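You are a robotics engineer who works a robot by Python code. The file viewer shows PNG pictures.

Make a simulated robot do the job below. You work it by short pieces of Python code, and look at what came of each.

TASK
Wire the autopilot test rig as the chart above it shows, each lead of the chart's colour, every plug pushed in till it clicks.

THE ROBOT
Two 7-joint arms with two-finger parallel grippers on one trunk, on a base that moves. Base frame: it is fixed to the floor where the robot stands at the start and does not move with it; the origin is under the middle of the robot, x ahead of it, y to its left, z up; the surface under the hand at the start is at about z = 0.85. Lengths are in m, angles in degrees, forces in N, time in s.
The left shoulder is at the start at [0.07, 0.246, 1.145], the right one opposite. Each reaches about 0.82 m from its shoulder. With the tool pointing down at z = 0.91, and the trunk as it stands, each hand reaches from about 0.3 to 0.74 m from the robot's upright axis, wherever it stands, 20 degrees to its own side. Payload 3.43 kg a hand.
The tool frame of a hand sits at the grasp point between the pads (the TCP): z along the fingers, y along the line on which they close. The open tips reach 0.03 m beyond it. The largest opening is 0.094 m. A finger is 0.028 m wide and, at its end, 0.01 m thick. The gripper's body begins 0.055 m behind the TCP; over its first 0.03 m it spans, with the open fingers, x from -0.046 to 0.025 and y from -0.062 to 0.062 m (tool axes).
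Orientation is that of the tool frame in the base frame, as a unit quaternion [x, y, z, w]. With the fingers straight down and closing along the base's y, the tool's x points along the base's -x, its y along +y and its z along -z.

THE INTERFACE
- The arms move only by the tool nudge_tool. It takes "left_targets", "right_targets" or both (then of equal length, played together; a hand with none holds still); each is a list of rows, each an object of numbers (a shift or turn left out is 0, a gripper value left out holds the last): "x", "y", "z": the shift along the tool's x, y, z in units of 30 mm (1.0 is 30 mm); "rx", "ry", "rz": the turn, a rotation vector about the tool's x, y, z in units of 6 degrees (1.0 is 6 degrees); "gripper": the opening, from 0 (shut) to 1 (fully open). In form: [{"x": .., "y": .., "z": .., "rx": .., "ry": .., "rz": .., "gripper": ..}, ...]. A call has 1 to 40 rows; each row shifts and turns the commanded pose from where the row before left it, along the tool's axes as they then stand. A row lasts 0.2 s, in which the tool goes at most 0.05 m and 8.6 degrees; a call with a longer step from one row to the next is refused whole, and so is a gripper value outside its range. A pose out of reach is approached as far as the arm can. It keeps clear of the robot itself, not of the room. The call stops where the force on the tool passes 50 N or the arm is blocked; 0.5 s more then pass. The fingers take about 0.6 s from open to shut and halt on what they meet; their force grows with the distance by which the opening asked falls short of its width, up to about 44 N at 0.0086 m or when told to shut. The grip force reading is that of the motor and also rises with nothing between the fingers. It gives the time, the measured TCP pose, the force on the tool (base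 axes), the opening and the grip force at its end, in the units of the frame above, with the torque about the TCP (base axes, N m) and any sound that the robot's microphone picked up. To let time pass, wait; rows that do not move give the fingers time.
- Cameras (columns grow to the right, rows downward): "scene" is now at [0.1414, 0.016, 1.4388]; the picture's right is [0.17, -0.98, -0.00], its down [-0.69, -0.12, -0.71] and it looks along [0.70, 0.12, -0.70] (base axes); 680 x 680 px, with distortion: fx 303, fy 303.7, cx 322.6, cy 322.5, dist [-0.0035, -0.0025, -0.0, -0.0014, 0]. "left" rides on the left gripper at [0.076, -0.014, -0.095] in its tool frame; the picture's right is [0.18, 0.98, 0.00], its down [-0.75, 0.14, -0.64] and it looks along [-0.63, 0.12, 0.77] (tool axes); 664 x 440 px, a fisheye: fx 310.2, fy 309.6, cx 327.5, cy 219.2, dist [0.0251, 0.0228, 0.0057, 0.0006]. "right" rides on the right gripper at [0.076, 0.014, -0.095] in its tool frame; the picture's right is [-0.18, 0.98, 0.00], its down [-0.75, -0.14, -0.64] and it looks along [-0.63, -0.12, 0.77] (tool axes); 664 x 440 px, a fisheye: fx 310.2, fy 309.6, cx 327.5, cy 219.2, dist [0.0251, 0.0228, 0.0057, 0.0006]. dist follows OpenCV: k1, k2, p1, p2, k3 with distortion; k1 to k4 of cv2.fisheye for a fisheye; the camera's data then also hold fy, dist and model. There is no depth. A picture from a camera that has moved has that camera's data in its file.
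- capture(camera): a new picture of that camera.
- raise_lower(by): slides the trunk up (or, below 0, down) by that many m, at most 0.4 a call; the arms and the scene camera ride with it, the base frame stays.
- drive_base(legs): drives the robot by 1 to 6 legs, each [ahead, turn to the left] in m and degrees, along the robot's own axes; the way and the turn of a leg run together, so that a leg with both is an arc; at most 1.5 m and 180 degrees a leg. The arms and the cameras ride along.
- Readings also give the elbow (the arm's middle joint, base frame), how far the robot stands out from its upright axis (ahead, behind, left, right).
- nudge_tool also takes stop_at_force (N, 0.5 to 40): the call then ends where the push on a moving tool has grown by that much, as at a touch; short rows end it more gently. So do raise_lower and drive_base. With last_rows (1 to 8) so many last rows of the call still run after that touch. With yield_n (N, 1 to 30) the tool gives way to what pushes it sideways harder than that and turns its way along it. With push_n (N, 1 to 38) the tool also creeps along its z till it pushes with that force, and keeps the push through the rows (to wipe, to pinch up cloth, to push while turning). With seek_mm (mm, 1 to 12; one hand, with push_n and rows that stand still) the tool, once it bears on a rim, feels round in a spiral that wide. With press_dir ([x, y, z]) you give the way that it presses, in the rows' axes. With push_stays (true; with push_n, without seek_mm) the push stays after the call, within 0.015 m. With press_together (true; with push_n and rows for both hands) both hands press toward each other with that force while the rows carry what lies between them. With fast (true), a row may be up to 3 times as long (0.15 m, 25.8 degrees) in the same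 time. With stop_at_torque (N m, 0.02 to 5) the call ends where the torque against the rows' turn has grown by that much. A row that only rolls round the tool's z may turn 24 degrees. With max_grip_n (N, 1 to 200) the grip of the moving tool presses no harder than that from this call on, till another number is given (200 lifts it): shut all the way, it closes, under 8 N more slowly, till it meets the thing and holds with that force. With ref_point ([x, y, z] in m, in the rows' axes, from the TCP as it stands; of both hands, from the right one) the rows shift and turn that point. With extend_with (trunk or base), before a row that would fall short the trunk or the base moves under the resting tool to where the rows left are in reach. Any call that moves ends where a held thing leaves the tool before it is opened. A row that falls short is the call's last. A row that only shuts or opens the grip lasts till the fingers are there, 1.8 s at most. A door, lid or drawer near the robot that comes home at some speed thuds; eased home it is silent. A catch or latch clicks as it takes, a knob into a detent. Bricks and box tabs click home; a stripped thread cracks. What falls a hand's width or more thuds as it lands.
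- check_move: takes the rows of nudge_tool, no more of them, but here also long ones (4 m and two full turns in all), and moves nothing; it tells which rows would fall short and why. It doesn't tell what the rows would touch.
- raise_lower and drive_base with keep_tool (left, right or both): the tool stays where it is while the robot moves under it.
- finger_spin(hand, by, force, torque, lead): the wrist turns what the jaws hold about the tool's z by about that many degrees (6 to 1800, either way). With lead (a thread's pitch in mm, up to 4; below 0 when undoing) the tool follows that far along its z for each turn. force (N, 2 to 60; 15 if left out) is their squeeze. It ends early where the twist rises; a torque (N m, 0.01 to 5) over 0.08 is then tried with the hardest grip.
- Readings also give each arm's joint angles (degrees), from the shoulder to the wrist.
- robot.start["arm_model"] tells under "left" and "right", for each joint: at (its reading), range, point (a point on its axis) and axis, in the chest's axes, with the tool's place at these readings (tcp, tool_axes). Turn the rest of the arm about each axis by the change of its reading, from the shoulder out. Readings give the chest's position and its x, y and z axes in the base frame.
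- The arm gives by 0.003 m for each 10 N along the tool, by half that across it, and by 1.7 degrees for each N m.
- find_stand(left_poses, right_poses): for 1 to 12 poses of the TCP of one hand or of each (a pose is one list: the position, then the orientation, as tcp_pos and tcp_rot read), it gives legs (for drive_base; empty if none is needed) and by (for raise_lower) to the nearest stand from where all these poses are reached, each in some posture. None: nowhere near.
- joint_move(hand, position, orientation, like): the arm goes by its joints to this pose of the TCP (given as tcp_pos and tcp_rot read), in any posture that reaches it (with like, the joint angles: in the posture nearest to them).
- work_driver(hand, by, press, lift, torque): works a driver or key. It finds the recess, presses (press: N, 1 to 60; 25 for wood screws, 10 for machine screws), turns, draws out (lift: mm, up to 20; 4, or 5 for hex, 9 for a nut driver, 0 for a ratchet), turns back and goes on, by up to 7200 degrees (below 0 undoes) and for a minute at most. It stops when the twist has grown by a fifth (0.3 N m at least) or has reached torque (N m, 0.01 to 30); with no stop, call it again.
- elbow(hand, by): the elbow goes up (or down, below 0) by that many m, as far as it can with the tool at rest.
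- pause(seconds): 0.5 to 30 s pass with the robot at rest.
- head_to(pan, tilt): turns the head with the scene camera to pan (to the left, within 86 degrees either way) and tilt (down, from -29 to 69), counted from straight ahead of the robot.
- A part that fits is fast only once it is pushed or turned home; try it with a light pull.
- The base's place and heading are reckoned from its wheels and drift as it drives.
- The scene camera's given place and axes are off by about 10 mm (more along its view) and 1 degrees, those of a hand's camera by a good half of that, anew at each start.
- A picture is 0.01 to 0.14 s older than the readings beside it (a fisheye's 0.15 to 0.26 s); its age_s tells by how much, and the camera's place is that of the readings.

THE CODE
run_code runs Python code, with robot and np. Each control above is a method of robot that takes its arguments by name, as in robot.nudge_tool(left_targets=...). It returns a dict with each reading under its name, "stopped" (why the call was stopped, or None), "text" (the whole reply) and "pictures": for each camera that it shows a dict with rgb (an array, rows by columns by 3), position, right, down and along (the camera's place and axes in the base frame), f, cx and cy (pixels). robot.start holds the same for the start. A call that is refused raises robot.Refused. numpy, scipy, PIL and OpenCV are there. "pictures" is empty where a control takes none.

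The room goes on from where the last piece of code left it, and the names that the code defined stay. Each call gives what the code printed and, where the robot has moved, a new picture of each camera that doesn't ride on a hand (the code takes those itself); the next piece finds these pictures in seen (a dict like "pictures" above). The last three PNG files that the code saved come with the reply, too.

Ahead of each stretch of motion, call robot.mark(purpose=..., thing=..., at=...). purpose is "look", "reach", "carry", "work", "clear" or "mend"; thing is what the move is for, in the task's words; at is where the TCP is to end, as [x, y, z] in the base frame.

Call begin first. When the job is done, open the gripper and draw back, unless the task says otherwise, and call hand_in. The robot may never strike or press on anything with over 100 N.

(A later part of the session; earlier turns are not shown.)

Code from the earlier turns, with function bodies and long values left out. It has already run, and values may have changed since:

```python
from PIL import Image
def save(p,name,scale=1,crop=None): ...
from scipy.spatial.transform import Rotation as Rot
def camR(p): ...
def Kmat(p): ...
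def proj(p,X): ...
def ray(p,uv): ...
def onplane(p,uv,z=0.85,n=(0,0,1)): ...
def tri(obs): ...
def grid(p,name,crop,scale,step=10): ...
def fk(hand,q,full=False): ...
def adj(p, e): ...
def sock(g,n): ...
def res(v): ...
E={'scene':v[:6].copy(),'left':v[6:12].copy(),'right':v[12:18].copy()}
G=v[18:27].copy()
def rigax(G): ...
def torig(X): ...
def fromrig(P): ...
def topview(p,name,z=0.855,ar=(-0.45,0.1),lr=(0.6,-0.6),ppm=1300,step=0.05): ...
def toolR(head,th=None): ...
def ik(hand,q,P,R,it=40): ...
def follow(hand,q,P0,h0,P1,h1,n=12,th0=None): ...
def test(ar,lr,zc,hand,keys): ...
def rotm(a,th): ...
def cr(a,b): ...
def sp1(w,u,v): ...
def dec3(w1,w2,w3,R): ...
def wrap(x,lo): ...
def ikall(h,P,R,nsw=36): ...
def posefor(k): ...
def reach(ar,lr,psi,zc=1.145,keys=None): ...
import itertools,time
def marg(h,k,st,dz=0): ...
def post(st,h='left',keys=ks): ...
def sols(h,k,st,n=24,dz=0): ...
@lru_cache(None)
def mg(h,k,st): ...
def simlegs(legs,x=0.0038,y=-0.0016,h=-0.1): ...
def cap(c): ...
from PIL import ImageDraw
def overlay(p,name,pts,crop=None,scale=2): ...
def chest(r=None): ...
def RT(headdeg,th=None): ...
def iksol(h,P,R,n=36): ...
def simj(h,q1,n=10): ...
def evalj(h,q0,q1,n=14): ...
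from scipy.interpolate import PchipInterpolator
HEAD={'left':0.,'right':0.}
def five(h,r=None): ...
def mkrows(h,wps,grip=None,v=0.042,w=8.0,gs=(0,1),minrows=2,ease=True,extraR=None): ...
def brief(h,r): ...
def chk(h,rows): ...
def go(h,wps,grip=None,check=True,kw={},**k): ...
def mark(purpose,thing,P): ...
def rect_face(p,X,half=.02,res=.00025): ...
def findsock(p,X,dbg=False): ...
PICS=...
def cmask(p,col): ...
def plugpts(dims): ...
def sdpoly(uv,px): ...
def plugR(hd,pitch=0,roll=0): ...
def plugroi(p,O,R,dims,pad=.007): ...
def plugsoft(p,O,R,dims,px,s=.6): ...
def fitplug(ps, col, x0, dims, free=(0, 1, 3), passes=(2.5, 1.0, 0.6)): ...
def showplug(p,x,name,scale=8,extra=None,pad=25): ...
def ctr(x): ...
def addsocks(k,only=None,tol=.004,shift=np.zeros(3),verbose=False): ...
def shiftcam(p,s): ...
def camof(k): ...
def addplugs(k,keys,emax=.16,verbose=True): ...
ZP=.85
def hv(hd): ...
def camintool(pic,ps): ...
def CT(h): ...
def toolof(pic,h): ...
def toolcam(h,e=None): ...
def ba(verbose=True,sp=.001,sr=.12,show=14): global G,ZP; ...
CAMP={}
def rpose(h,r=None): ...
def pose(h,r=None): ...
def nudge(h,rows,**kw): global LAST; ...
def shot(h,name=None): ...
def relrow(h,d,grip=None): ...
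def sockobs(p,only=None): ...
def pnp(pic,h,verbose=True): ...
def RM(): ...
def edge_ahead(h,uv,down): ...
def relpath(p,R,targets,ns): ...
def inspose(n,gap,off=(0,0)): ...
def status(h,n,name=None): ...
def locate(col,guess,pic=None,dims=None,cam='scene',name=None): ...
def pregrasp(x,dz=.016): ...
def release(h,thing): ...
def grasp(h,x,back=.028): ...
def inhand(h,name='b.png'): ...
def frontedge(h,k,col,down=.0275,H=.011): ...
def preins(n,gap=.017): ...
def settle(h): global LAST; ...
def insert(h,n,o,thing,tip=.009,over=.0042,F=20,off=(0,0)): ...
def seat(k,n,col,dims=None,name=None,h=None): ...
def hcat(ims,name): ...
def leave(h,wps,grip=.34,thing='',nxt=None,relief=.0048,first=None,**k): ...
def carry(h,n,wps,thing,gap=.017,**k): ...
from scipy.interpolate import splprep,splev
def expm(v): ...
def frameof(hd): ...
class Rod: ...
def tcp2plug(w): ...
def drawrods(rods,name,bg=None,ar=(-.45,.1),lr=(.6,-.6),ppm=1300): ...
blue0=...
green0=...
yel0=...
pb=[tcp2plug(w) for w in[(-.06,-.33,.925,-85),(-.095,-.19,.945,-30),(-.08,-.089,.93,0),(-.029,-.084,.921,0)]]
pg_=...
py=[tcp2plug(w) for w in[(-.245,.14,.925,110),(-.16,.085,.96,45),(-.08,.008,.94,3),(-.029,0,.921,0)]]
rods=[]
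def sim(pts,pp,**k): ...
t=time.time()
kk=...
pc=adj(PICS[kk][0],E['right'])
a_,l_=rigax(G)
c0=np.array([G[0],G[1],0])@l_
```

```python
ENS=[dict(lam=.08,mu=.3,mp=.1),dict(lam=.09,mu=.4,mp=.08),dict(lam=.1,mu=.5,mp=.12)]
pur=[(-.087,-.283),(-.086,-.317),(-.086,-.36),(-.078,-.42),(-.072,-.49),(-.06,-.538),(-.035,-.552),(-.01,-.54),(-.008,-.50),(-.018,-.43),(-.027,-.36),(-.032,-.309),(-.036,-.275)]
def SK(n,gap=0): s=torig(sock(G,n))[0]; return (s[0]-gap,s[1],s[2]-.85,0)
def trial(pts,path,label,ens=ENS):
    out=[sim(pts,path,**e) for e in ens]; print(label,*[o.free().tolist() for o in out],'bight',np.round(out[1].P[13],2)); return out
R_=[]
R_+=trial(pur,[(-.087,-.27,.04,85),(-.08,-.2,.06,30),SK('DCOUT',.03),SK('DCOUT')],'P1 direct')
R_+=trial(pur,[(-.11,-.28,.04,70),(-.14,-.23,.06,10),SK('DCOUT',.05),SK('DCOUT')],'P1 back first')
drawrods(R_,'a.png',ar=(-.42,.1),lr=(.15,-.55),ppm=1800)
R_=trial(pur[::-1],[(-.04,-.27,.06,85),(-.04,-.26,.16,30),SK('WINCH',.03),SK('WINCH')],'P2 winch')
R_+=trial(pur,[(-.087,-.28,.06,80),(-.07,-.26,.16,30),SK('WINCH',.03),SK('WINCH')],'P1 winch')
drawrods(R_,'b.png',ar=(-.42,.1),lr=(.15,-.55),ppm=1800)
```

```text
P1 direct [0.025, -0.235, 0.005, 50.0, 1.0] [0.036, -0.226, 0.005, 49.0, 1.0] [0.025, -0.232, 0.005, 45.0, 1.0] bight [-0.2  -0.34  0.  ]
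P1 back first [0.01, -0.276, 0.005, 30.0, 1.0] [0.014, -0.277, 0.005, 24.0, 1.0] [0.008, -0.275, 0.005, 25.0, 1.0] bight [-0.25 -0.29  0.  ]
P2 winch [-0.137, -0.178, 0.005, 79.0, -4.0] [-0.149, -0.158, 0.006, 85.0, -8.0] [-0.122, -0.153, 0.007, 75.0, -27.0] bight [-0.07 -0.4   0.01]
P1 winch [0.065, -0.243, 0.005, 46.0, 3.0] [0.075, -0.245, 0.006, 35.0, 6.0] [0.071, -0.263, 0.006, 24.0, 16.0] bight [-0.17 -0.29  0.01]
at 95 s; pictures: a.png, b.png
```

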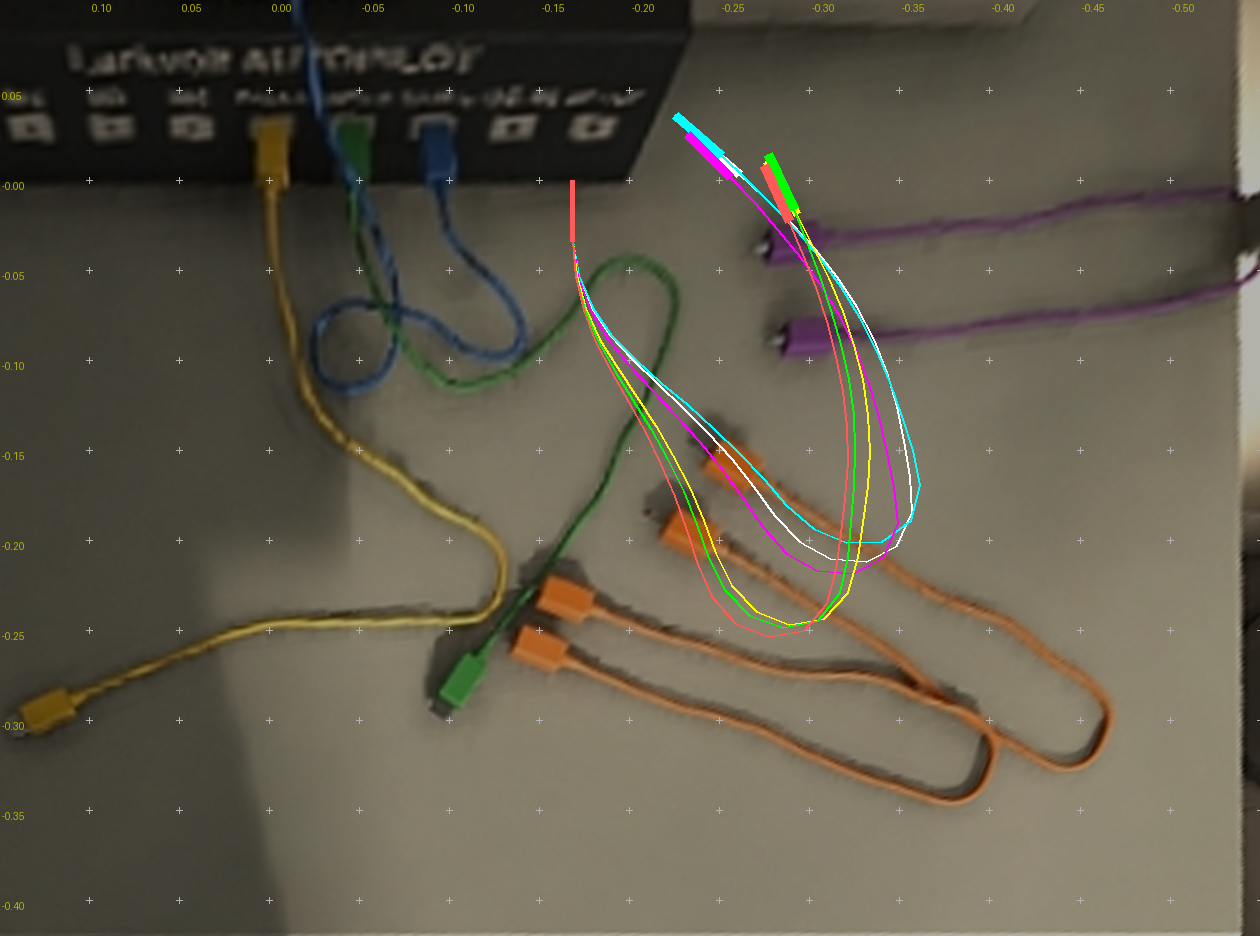

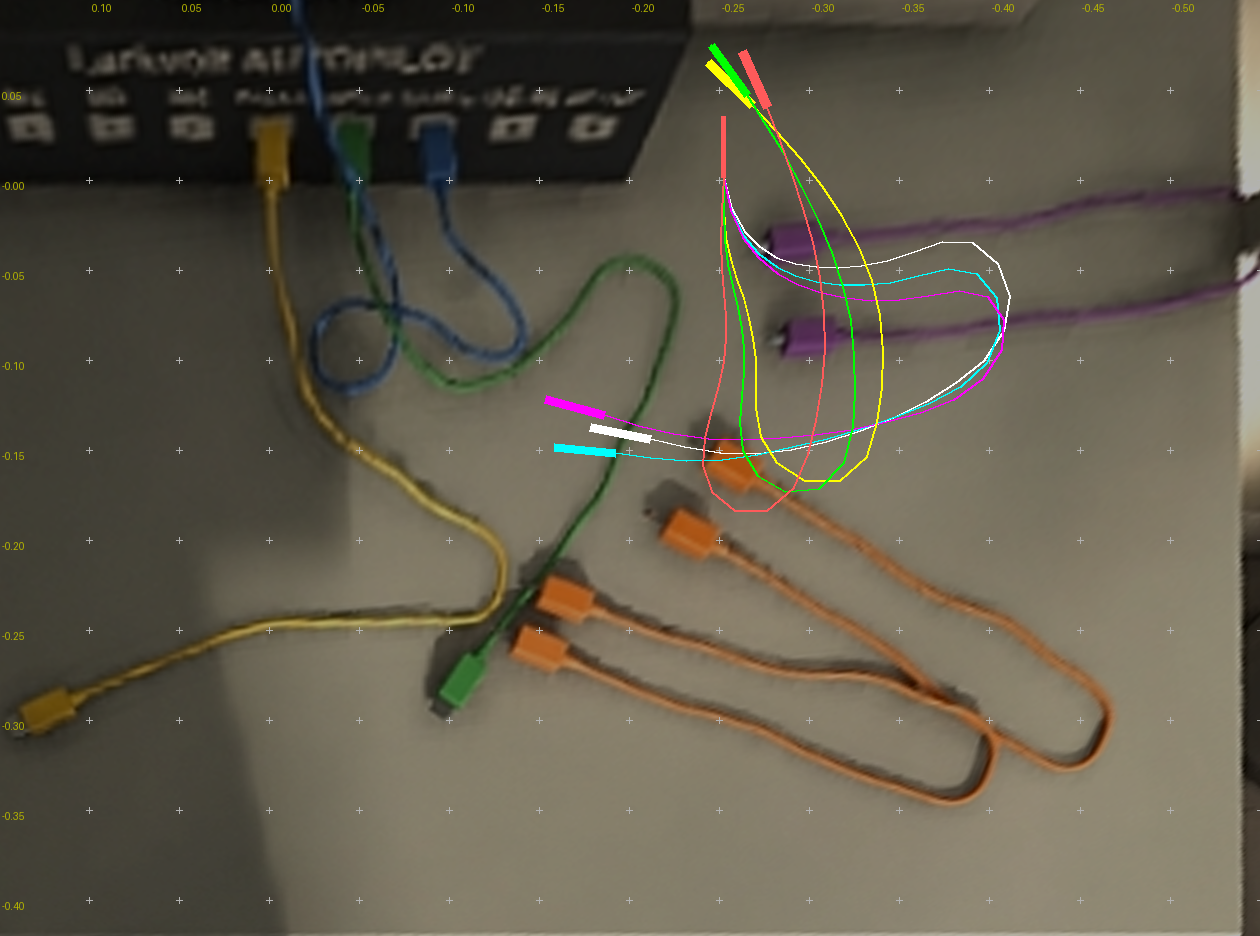

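```python
leadA=[(-.118,.402),(-.150,.415),(-.20,.434),(-.25,.454),(-.30,.456),(-.345,.468),(-.369,.49),(-.358,.517),(-.31,.516),(-.25,.496),(-.19,.478),(-.135,.458),(-.103,.445)]
leadO=[(-.117,.272),(-.139,.297),(-.19,.352),(-.235,.388),(-.275,.424),(-.298,.452),(-.29,.48),(-.262,.485),(-.21,.44),(-.16,.385),(-.108,.329),(-.086,.304)]
leadR=[(-.233,.245),(-.223,.277),(-.196,.355),(-.172,.425),(-.158,.475),(-.163,.505),(-.185,.516),(-.206,.497),(-.222,.445),(-.245,.385),(-.27,.293),(-.279,.26)]
def full(pts,p1,p2,label,ens=ENS[1:2]):
    a=trial(pts,p1,label,ens); return a
R_=trial(leadA,[(-.115,.39,.04,-25),(-.09,.25,.07,-20),SK('M2',.04),SK('M2')],'A1 M2')
R_+=trial(leadA,[(-.115,.39,.04,-25),(-.11,.2,.07,-20),SK('M4',.04),SK('M4')],'A1 M4')
drawrods(R_,'a.png',ar=(-.42,.1),lr=(.55,-.15),ppm=1800)
R_=trial(leadO,[(-.11,.265,.04,-45),(-.08,.17,.06,-20),SK('M2',.04),SK('M2')],'O1 M2')
R_+=trial(leadO,[(-.11,.265,.04,-45),(-.09,.12,.06,-25),SK('M4',.04),SK('M4')],'O1 M4')
drawrods(R_,'b.png',ar=(-.42,.1),lr=(.55,-.15),ppm=1800)
R_=trial(leadR,[(-.235,.23,.04,-100),(-.2,-.02,.1,-60),(-.09,-.12,.08,-5),SK('DCIN',.03),SK('DCIN')],'R2')
R_+=trial(leadR[::-1],[(-.28,.245,.04,-100),(-.22,-.02,.1,-60),(-.09,-.12,.08,-5),SK('DCIN',.03),SK('DCIN')],'R1')
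drawrods(R_,'c.png',ar=(-.42,.1),lr=(.45,-.25),ppm=1800)
```

```text
A1 M2 [-0.077, 0.471, 0.005, 49.0, 0.0] [-0.077, 0.479, 0.005, 52.0, 0.0] [-0.084, 0.474, 0.005, 53.0, 0.0] bight [-0.24  0.25  0.  ]
A1 M4 [-0.103, 0.445, 0.005, 66.0, 0.0] [-0.102, 0.437, 0.005, 66.0, 0.0] [-0.108, 0.441, 0.005, 68.0, 0.0] bight [-0.23  0.18  0.  ]
O1 M2 [-0.017, 0.318, 0.005, 5.0, -1.0] [-0.013, 0.317, 0.005, 7.0, -1.0] [-0.025, 0.315, 0.005, 10.0, -1.0] bight [-0.26  0.21  0.  ]
O1 M4 [-0.025, 0.31, 0.005, 25.0, 0.0] [-0.022, 0.324, 0.005, 30.0, 0.0] [-0.032, 0.322, 0.005, 32.0, 0.0] bight [-0.24  0.16  0.  ]
R2 [-0.393, 0.217, 0.005, 140.0, 0.0] [-0.4, 0.206, 0.005, 141.0, 0.0] [-0.389, 0.216, 0.005, 139.0, 0.0] bight [-0.15  0.07  0.  ]
R1 [-0.085, 0.152, 0.005, 40.0, 0.0] [-0.082, 0.15, 0.005, 41.0, 0.0] [-0.1, 0.151, 0.005, 45.0, 0.0] bight [-0.27 -0.06  0.  ]
at 95 s; pictures: a.png, b.png, c.png
```

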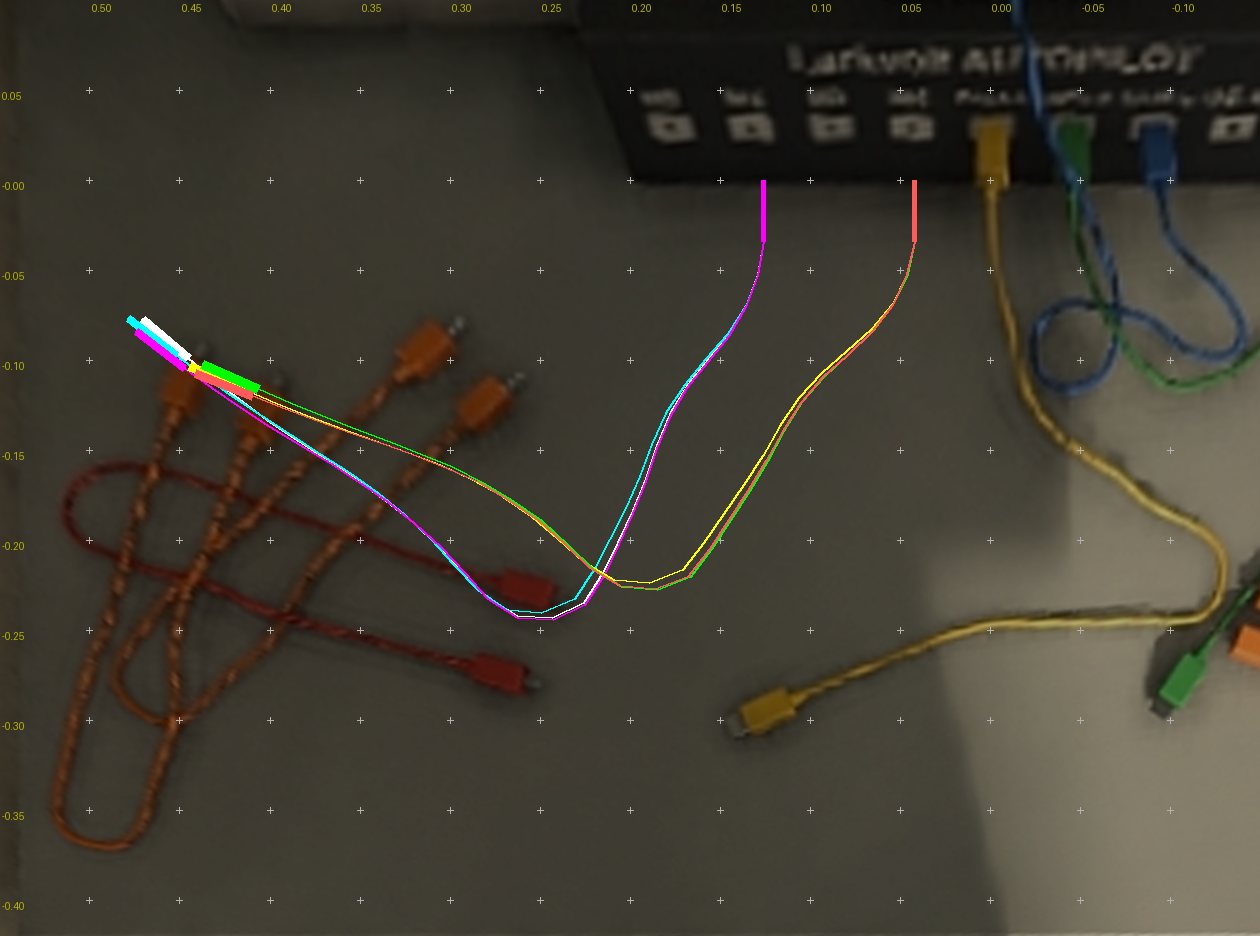

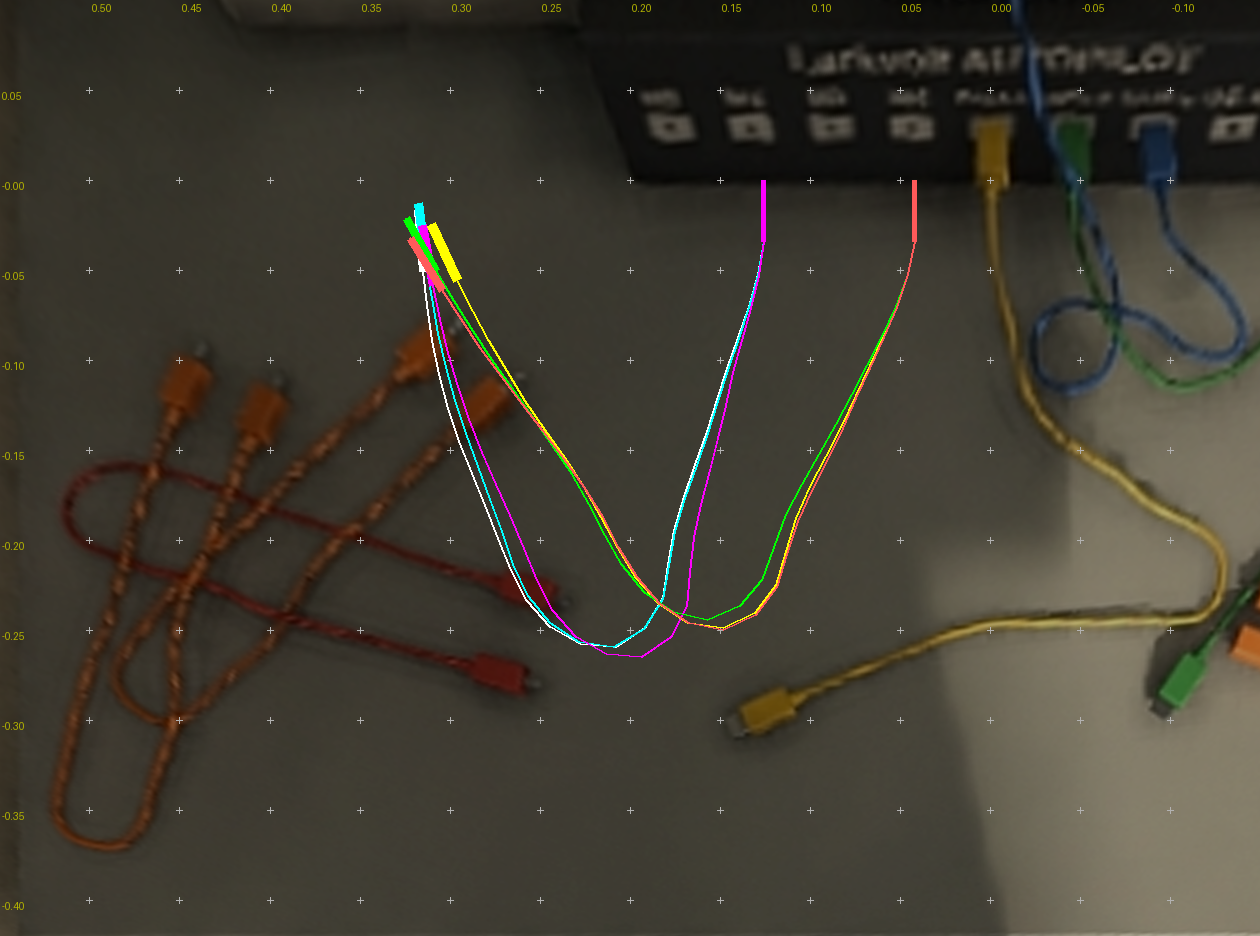

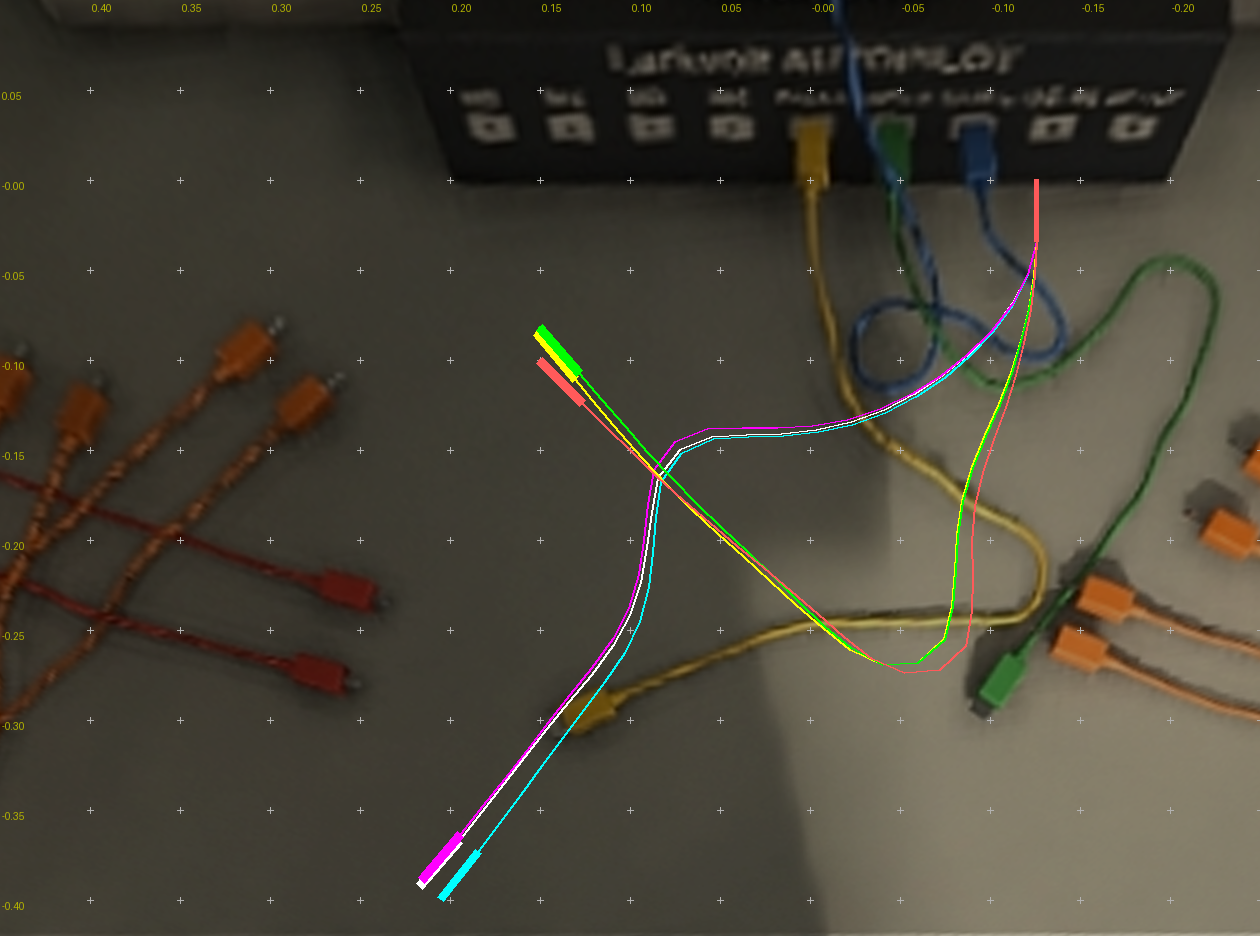

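```python
leadC=[(-.226,-.151),(-.241,-.182),(-.258,-.23),(-.273,-.285),(-.275,-.335),(-.29,-.375),(-.31,-.40),(-.335,-.395),(-.344,-.37),(-.33,-.325),(-.305,-.275),(-.288,-.22),(-.269,-.168),(-.255,-.137)]
leadD=[(-.152,-.246),(-.171,-.275),(-.198,-.315),(-.228,-.365),(-.245,-.41),(-.27,-.445),(-.295,-.467),(-.32,-.455),(-.325,-.43),(-.305,-.395),(-.275,-.35),(-.24,-.305),(-.207,-.252),(-.191,-.222)]
def pth(p,n,z=.1,mid=-.2):
    s=SK(n); h0=np.degrees(np.arctan2(p[0][1]-p[1][1],p[0][0]-p[1][0]))
    return [(p[0][0],p[0][1]+.01,.05,h0),(mid,(p[0][1]+s[1])/2,z,h0*.7),(-.09,s[1]-.01,min(z,.09),8),SK(n,.03),SK(n)]
for nm,ld,f in(('C',leadC,'a.png'),('D',leadD,'b.png')):
    R_=[]
    for rev in(1,-1):
        for n in('M3','M1'):
            for z in(.1,.25):
                R_+=trial(ld[::rev],pth(ld[::rev],n,z),nm+('2' if rev==1 else '1')+' '+n+' z%.2f'%z,ENS[1:2])
    drawrods(R_,f,ar=(-.45,.1),lr=(.3,-.5),ppm=1700)
```

```text
Traceback (most recent call last):
  File "code70", line 12, in <module>
    R_+=trial(ld[::rev],pth(ld[::rev],n,z),nm+('2' if rev==1 else '1')+' '+n+' z%.2f'%z,ENS[1:2])
        ~~~~~^^^^^^^^^^^^^^^^^^^^^^^^^^^^^^^^^^^^^^^^^^^^^^^^^^^^^^^^^^^^^^^^^^^^^^^^^^^^^^^^^^^^
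  File "code68", line 6, in trial
    out=[sim(pts,path,**e) for e in ens]; print(label,*[o.free().tolist() for o in out],'bight',np.round(out[1].P[13],2)); return out
                                                                                                         ~~~^^^
IndexError: list index out of range
at 95 s; pictures: none, as the robot has not moved
```

```python
def trial(pts,path,label,ens=ENS):
    out=[sim(pts,path,**e) for e in ens]; print(label,*[o.free().tolist() for o in out],'bight',np.round(out[len(out)//2].P[13],2)); return out
for nm,ld,f in(('C',leadC,'a.png'),('D',leadD,'b.png')):
    R_=[]
    for rev in(1,-1):
        for n in('M3','M1'):
            for z in(.1,.25):
                R_+=trial(ld[::rev],pth(ld[::rev],n,z),nm+('2' if rev==1 else '1')+' '+n+' z%.2f'%z,ENS[1:2])
    drawrods(R_,f,ar=(-.45,.1),lr=(.3,-.5),ppm=1700)
```

```text
C2 M3 z0.10 [-0.343, 0.1, 0.005, 118.0, 0.0] bight [-0.16 -0.11  0.  ]
C2 M3 z0.25 [-0.363, 0.075, 0.005, 127.0, 0.0] bight [-0.16 -0.11  0.  ]
C2 M1 z0.10 [-0.377, 0.136, 0.005, 134.0, 0.0] bight [-0.15 -0.03  0.  ]
C2 M1 z0.25 [-0.398, 0.099, 0.005, 146.0, 0.0] bight [-0.15 -0.03  0.  ]
C1 M3 z0.10 [-0.063, -0.115, 0.005, -34.0, 0.0] bight [-0.27  0.05  0.  ]
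C1 M3 z0.25 [-0.059, -0.116, 0.005, -33.0, 0.0] bight [-0.27  0.05  0.  ]
C1 M1 z0.10 [-0.094, -0.117, 0.005, -55.0, 0.0] bight [-0.27  0.1   0.  ]
C1 M1 z0.25 [-0.076, -0.116, 0.005, -51.0, 0.0] bight [-0.26  0.09  0.  ]
D2 M3 z0.10 [-0.128, -0.141, 0.005, -69.0, 0.0] bight [-0.25  0.06  0.  ]
D2 M3 z0.25 [-0.04, -0.03, 0.005, -36.0, 0.0] bight [-0.26  0.03  0.  ]
D2 M1 z0.10 [-0.143, -0.108, 0.005, -77.0, 0.0] bight [-0.24  0.11  0.  ]
D2 M1 z0.25 [-0.08, -0.021, 0.005, -54.0, 0.0] bight [-0.26  0.14  0.  ]
D1 M3 z0.10 [-0.1, -0.251, 0.005, -58.0, 0.0] bight [-0.25 -0.02  0.  ]
D1 M3 z0.25 [-0.067, -0.256, 0.005, -54.0, 0.0] bight [-0.24 -0.04  0.  ]
D1 M1 z0.10 [-0.12, -0.217, 0.005, -72.0, 0.0] bight [-0.24  0.04  0.  ]
D1 M1 z0.25 [-0.094, -0.218, 0.005, -67.0, 0.0] bight [-0.23  0.03  0.  ]
at 95 s; pictures: a.png, b.png
```

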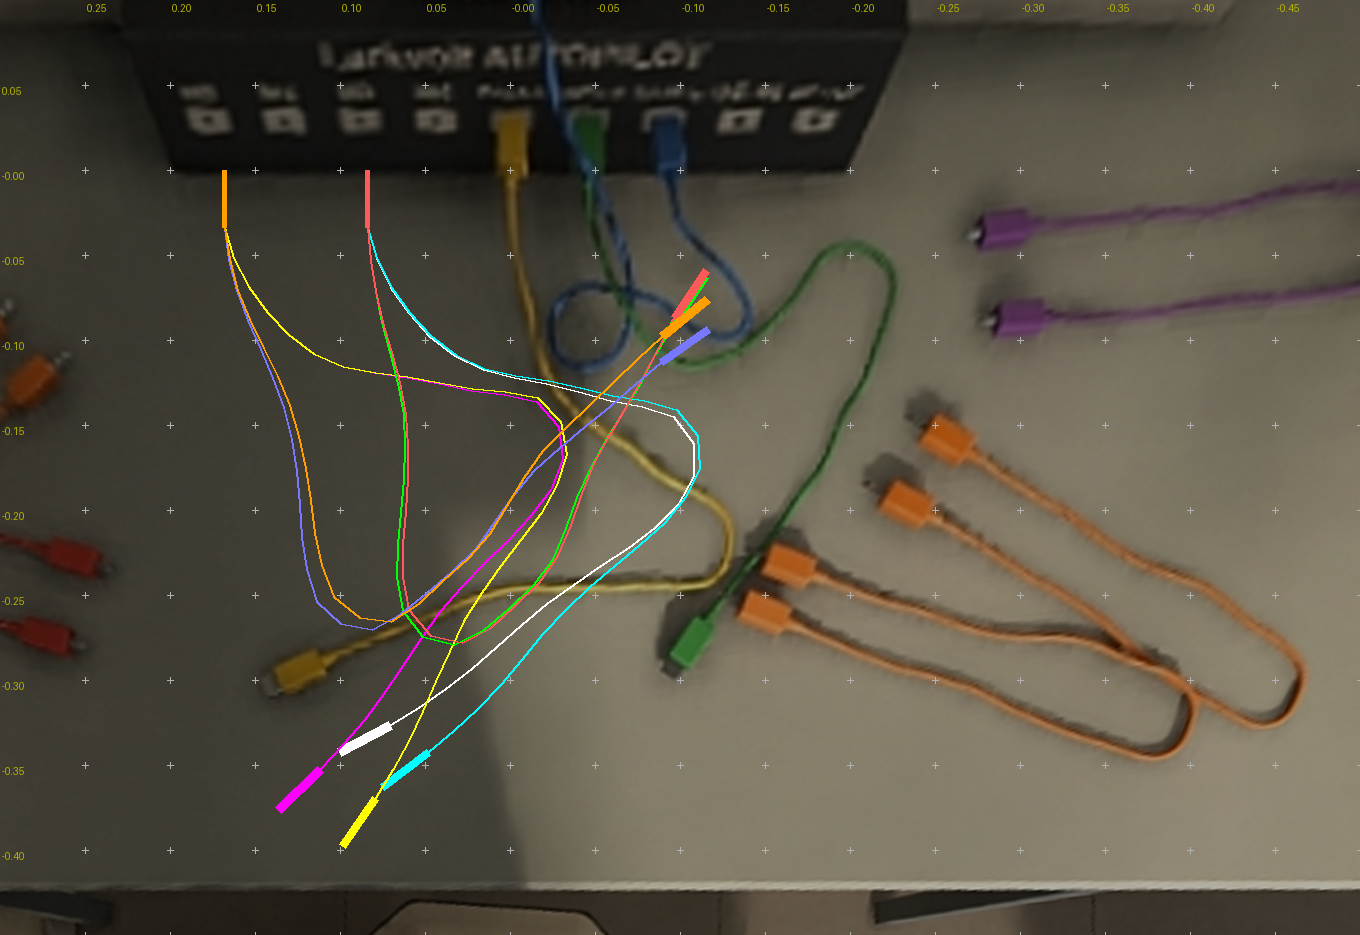

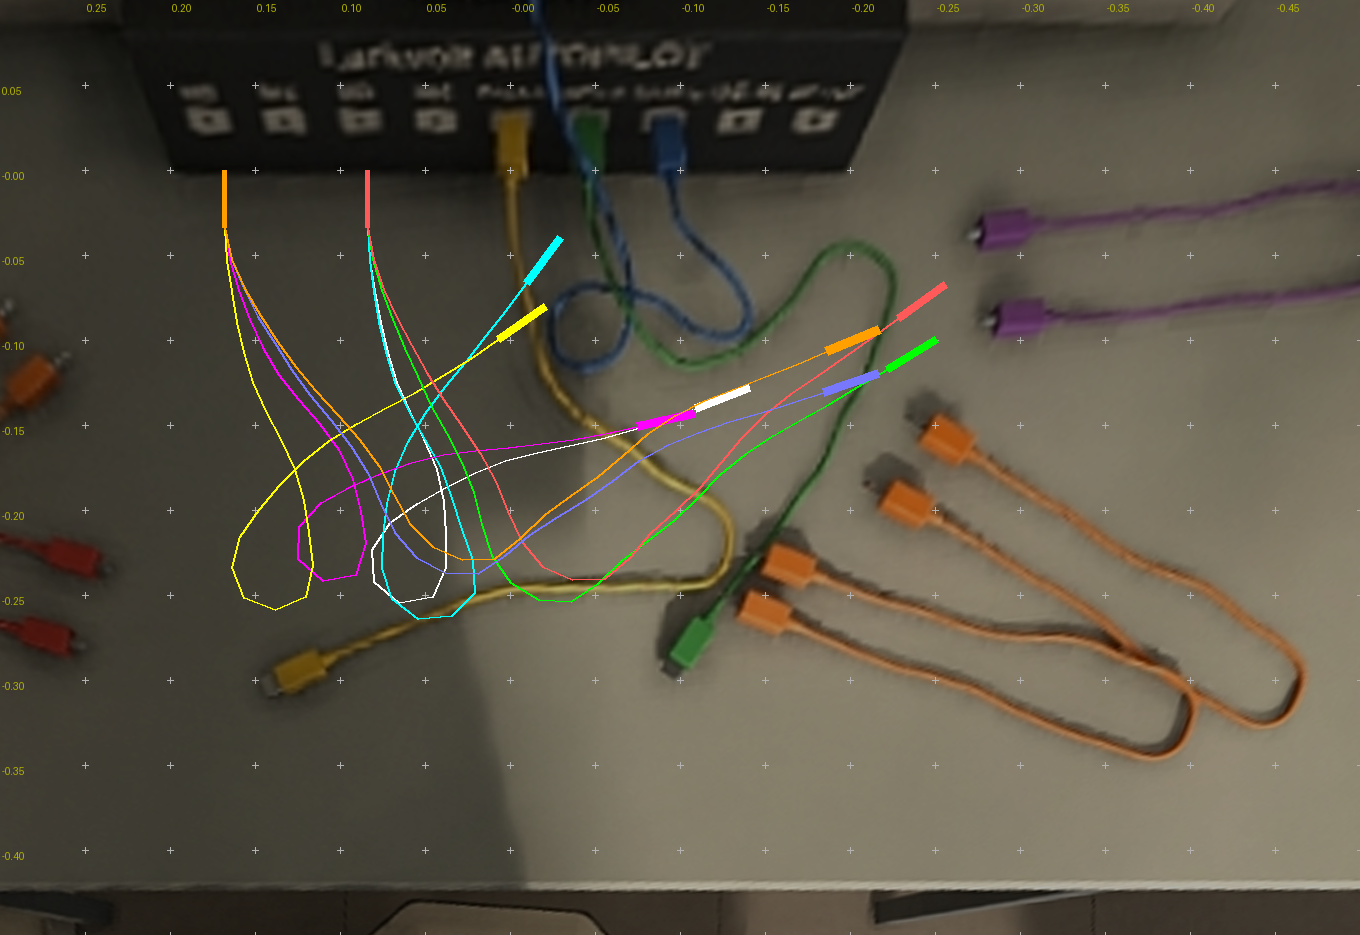

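```python
def trial(pts,path,label,ens=ENS):
    out=[sim(pts,path,**e) for e in ens]
    print(label,*[o.free().tolist() for o in out],'bight',np.round(out[len(out)//2].P[13],2)); return out
def drawrods(rods,name,bg=None,ar=(-.45,.1),lr=(.6,-.6),ppm=1300):
    topview(bg or adj(cap('scene'),E['scene']),name,ZP,ar,lr,ppm); im=Image.open(name).point(lambda v:v*.7); d=ImageDraw.Draw(im)
    cols=[(255,255,255),(0,255,255),(255,0,255),(255,255,0),(0,255,0),(255,90,90),(120,120,255),(255,160,0)]
    f=lambda P:[((lr[0]-p[1])*ppm,(ar[1]-p[0])*ppm) for p in P]
    for rd,c in zip(rods,cols*3):
        L=rd.line(); d.line(f(L),fill=c,width=2); d.line(f(L[-2:]),fill=c,width=9); d.line(f(L[:2]),fill=c,width=5)
        for q in f(rd.trace): d.ellipse([q[0]-1,q[1]-1,q[0]+1,q[1]+1],fill=c)
    im.save(name)
C1=leadC[::-1]; D1=leadD[::-1]; e1=ENS[1:2]
end=lambda n:[(-.08,SK(n)[1]-.005,.07,3),SK(n,.03),SK(n)]
R_=trial(C1,[(-.255,-.15,.06,65),(-.25,-.25,.22,50),(-.25,-.25,.35,30),(-.22,0,.25,10)]+end('M1'),'C a',e1)
R_+=trial(C1,[(-.255,-.15,.06,65),(-.27,-.2,.2,20),(-.27,-.15,.3,0),(-.22,.05,.2,0)]+end('M1'),'C b',e1)
R_+=trial(C1,[(-.26,-.14,.05,60),(-.33,-.05,.12,60),(-.3,.1,.12,40)]+end('M1'),'C c',e1)
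R_+=trial(C1,[(-.255,-.15,.06,65),(-.25,-.27,.25,70),(-.27,-.27,.42,70),(-.25,0,.32,60)]+end('M1'),'C d',e1)
R_+=trial(leadC,[(-.226,-.165,.06,65),(-.23,-.25,.22,60),(-.25,-.25,.38,50),(-.22,0,.28,30)]+end('M1'),'C2 e',e1)
drawrods(R_,'a.png',ar=(-.45,.1),lr=(.3,-.5),ppm=1700)
R_=trial(D1,[(-.195,-.23,.06,60),(-.23,-.3,.22,50),(-.25,-.3,.35,30),(-.22,-.05,.25,10)]+end('M3'),'D a',e1)
R_+=trial(D1,[(-.2,-.22,.05,60),(-.3,-.12,.12,60),(-.28,.03,.12,40)]+end('M3'),'D c',e1)
R_+=trial(D1,[(-.195,-.23,.06,60),(-.24,-.33,.25,60),(-.27,-.33,.42,60),(-.25,-.05,.32,50)]+end('M3'),'D d',e1)
drawrods(R_,'b.png',ar=(-.45,.1),lr=(.3,-.5),ppm=1700)
```

```text
C a [-0.163, -0.162, 0.005, -76.0, 0.0] bight [-0.27  0.1   0.  ]
C b [-0.183, -0.176, 0.005, -83.0, 0.0] bight [-0.27  0.09  0.  ]
C c [-0.198, -0.163, 0.005, -84.0, 0.0] bight [-0.27  0.11  0.  ]
C d [-0.132, -0.147, 0.005, -68.0, 0.0] bight [-0.27  0.1   0.  ]
C2 e [-0.17, 0.268, 0.005, 59.0, -1.0] bight [-0.21  0.01  0.  ]
D a [-0.137, -0.263, 0.005, -67.0, 0.0] bight [-0.26 -0.01  0.  ]
D c [-0.155, -0.266, 0.005, -72.0, 0.0] bight [-0.26 -0.01  0.  ]
D d [-0.166, -0.274, 0.005, -75.0, 0.0] bight [-0.26 -0.01  0.  ]
at 95 s; pictures: a.png, b.png
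```

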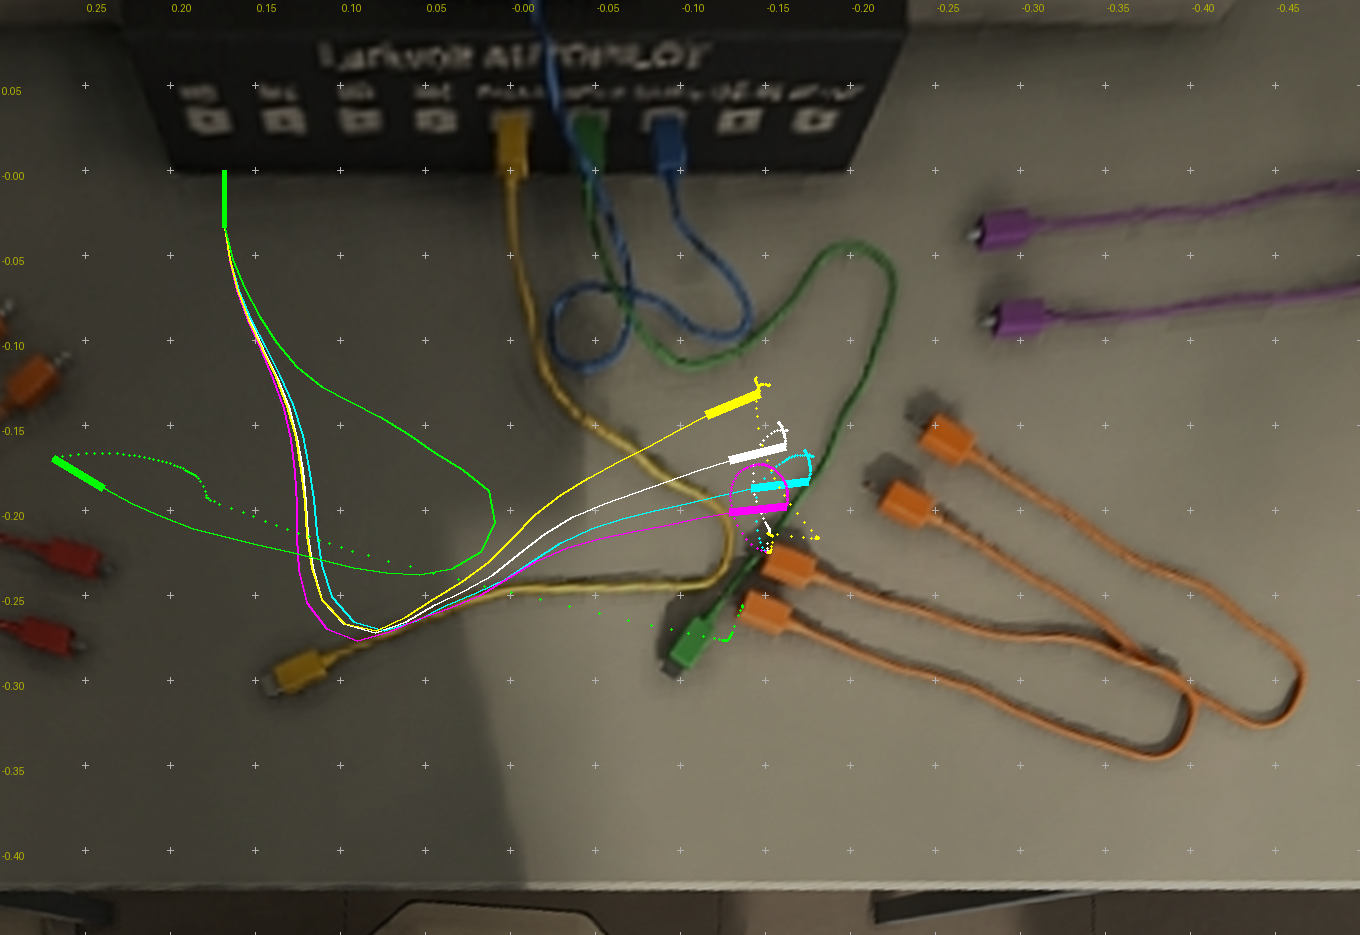

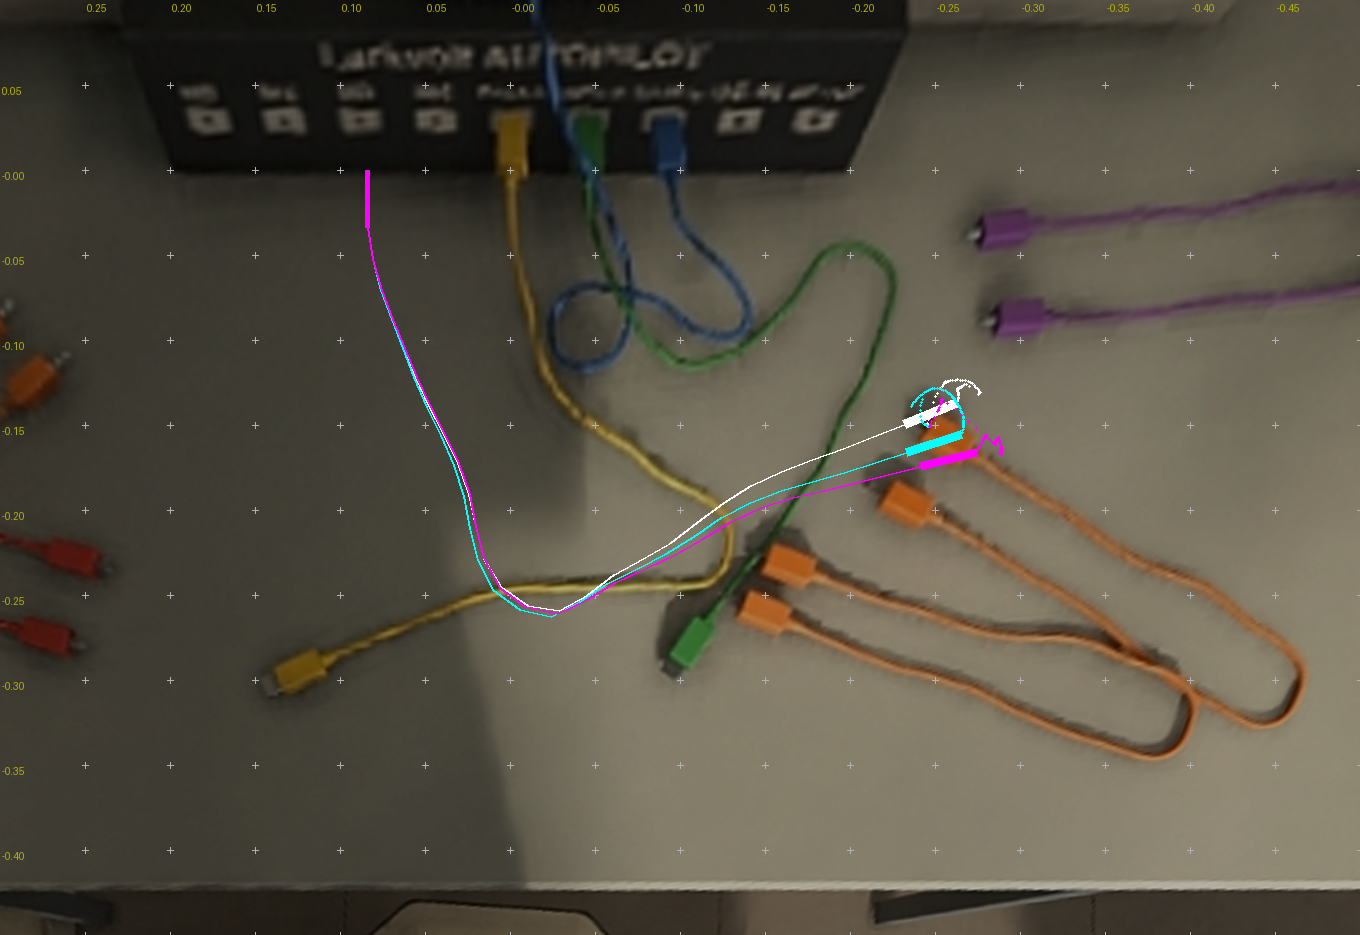

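```python
import copy
def reverse(rd):
    # take the same lead by its other plug: simulated from the current shape with the first plug fixed by a stiff spring
    return None
R_=trial(leadA,[(-.125,.40,.06,-20),(-.17,.37,.2,-15),(-.17,.2,.22,-10),(-.1,.06,.09,0),SK('M4',.03),SK('M4')],'A a',e1)
R_+=trial(leadA,[(-.125,.40,.06,-20),(-.22,.40,.25,-15),(-.22,.2,.28,-10),(-.1,.06,.1,0),SK('M4',.03),SK('M4')],'A b',e1)
R_+=trial(leadA,[(-.125,.40,.05,-20),(-.15,.33,.14,-20),(-.15,.17,.15,-15),(-.09,.055,.08,0),SK('M4',.03),SK('M4')],'A c',e1)
drawrods(R_,'a.png',ar=(-.42,.1),lr=(.55,-.15),ppm=1800)
def lowest(pts,path,e=ENS[1]):
    rd=Rod(pts,**e); rd.pose[3]=path[0][3]+wrap(rd.pose[3]-path[0][3],-180)
    for w in path: rd.run([w]); print(w,'bight',np.round(rd.P[13],2),'3/4',np.round(rd.P[20],2),'free',rd.free())
lowest(leadA,[(-.125,.40,.06,-20),(-.17,.37,.2,-15),(-.17,.28,.22,-12),(-.17,.2,.22,-10),(-.1,.06,.09,0),SK('M4')])
lowest(leadA,[(-.125,.40,.06,-20),(-.22,.40,.25,-15),(-.22,.3,.28,-12),(-.22,.2,.28,-10),(-.1,.06,.1,0),SK('M4')])
```

```text
A a [-0.124, 0.427, 0.005, 67.0, 0.0] bight [-0.24  0.17  0.  ]
A b [-0.166, 0.406, 0.005, 71.0, 0.0] bight [-0.26  0.14  0.  ]
A c [-0.124, 0.43, 0.005, 68.0, 0.0] bight [-0.24  0.17  0.  ]
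(-0.125, 0.4, 0.06, -20) bight [-0.37  0.5   0.  ] 3/4 [-0.24  0.5   0.  ] free [ -0.103   0.446   0.005 -22.      0.   ]
(-0.17, 0.37, 0.2, -15) bight [-0.34  0.41  0.01] 3/4 [-0.23  0.47  0.  ] free [ -0.085   0.457   0.007 -12.    -18.   ]
(-0.17, 0.28, 0.22, -12) bight [-0.31  0.33  0.01] 3/4 [-0.21  0.41  0.  ] free [ -0.081   0.479   0.009  23.    -39.   ]
(-0.17, 0.2, 0.22, -10) bight [-0.29  0.27  0.01] 3/4 [-0.2   0.37  0.  ] free [ -0.097   0.476   0.009  43.    -42.   ]
(-0.1, 0.06, 0.09, 0) bight [-0.28  0.23  0.  ] 3/4 [-0.19  0.33  0.  ] free [-0.109  0.452  0.005 57.     0.   ]
(np.float64(-5.2615692072738837e-17), np.float64(0.041988970883392956), np.float64(0.0429948503425015), 0) bight [-0.24  0.17  0.  ] 3/4 [-0.17  0.29  0.  ] free [-0.12   0.432  0.005 68.     0.   ]
(-0.125, 0.4, 0.06, -20) bight [-0.37  0.5   0.  ] 3/4 [-0.24  0.5   0.  ] free [ -0.103   0.446   0.005 -22.      0.   ]
(-0.22, 0.4, 0.25, -15) bight [-0.35  0.41  0.03] 3/4 [-0.24  0.46  0.  ] free [ -0.091   0.473   0.008   0.    -81.   ]
(-0.22, 0.3, 0.28, -12) bight [-0.31  0.31  0.05] 3/4 [-0.22  0.4   0.01] free [ -0.099   0.489   0.008  37.    -87.   ]
(-0.22, 0.2, 0.28, -10) bight [-0.3   0.21  0.05] 3/4 [-0.24  0.32  0.01] free [ -0.151   0.444   0.008  55.    -88.   ]
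(-0.1, 0.06, 0.1, 0) bight [-0.31  0.2   0.  ] 3/4 [-0.22  0.3   0.  ] free [-0.147  0.429  0.005 58.    -1.   ]
(np.float64(-5.2615692072738837e-17), np.float64(0.041988970883392956), np.float64(0.0429948503425015), 0) bight [-0.25  0.15  0.  ] 3/4 [-0.2   0.27  0.  ] free [-0.156  0.418  0.005 71.     0.   ]
at 95 s; pictures: a.png
```

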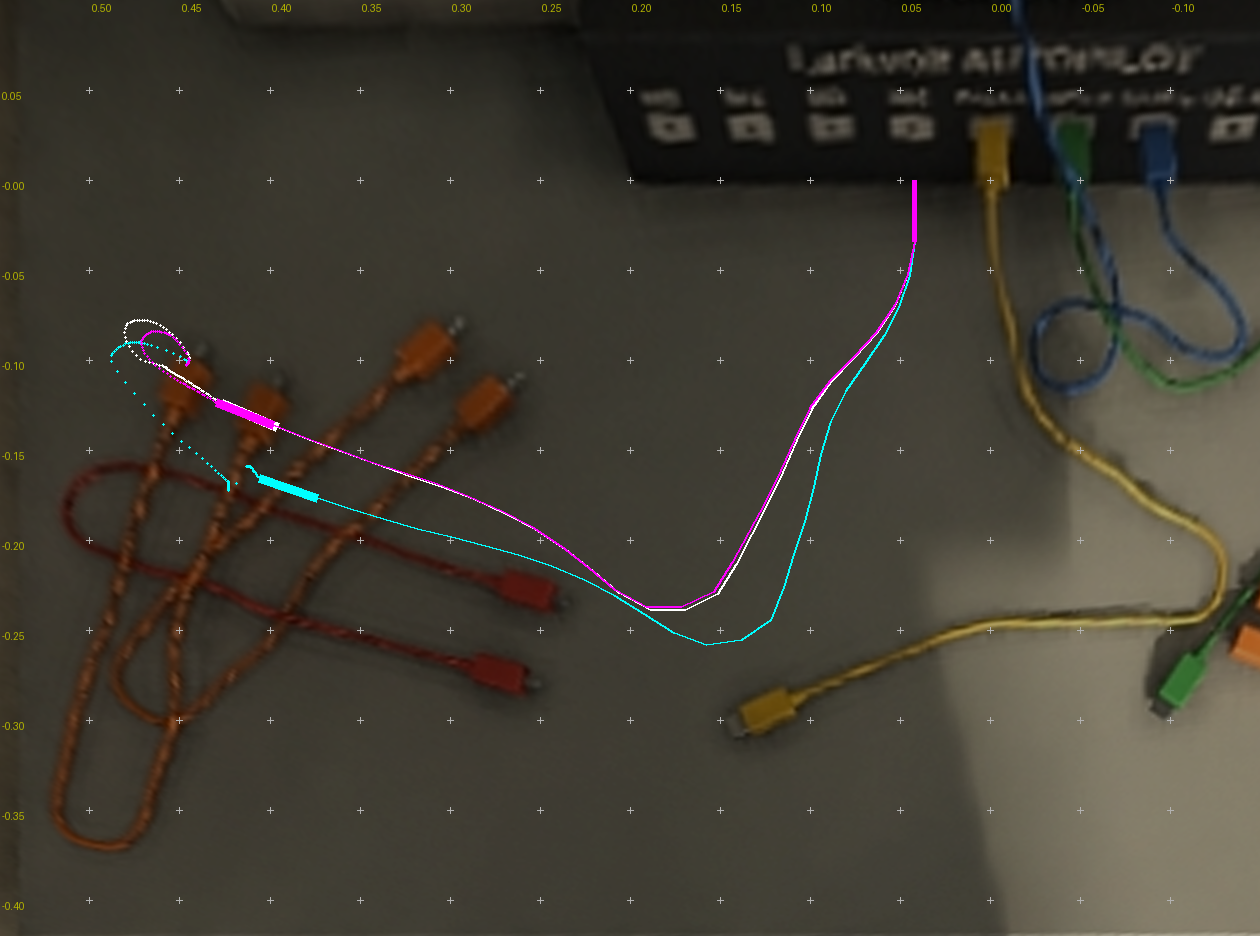

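```python
x=locate('orange',(-.118,.402,-22)); pg=pregrasp(x); print(five('left'))
mark('clear','purple lead',[-.2,-.42,1.08])
r=nudge('right',[relrow('right',(0,0,-.003)),{'gripper':.2}])
rr=mkrows('right',[(-.045,-.545,.93,12,14),(-.2,-.42,1.08,45,20)],grip=.3,gs=(.3,1))
ll=mkrows('left',[(-.12,.33,1.10,-15,14),(pg[0]-.005,pg[1],.95,pg[3],20),pg],grip=.34)
n=max(len(rr),len(ll))+2; rr+=[{'x':0.}]*(n-len(rr)); ll+=[{'x':0.}]*(n-len(ll))
print(robot.check_move(left_targets=ll,right_targets=rr)['text'])
mark('reach','orange lead plug',pg)
LAST=robot.nudge_tool(left_targets=ll,right_targets=rr); CAMP.clear(); HEAD['left']=pg[3]; HEAD['right']=45; brief('left',LAST); brief('right',LAST)
k=shot('left','a.png'); x=locate('orange',(x[0],x[1],x[3]),PICS[k][0],cam='left',name='b.png')
```

```text
plug orange [-0.1181  0.3987] head -23.3 err 0.25
[-0.0588  0.1324  1.3247 -3.9244  0.0096]
   cam-cmd [ 1.3 -0.   1.5] [-0.11 -0.09 -0.13] read-cam [ 0.5  0.4 -0.6]
every row is in reach
left t=99.6 stop: None | pose [ -0.1431   0.4088   0.8982 -23.262   20.0119] F [-0.3, 0.4, 0.2] w 0.0318 g 0.1 q [141  60  -4 107 -70 -23   8] elb [-0.42  0.5   1.33]
   >> left joints allow a turn about the tool's z of: [180.0, -280.0]
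   >> right joints allow a turn about the tool's z of: [170.0, -170.0]
right t=99.6 stop: None | pose [-0.2023 -0.4205  1.0812 44.8513 19.9982] F [-0.7, 0.0, 0.4] w 0.0283 g 0.2 q [138  92  46 111 -52 -92  -3] elb [-0.58 -0.53  1.23]
   >> left joints allow a turn about the tool's z of: [180.0, -280.0]
   >> right joints allow a turn about the tool's z of: [170.0, -170.0]
plug orange [-0.1161  0.3986] head -24.5 err 0.14
at 100 s; pictures: scene, a.png, b.png
```

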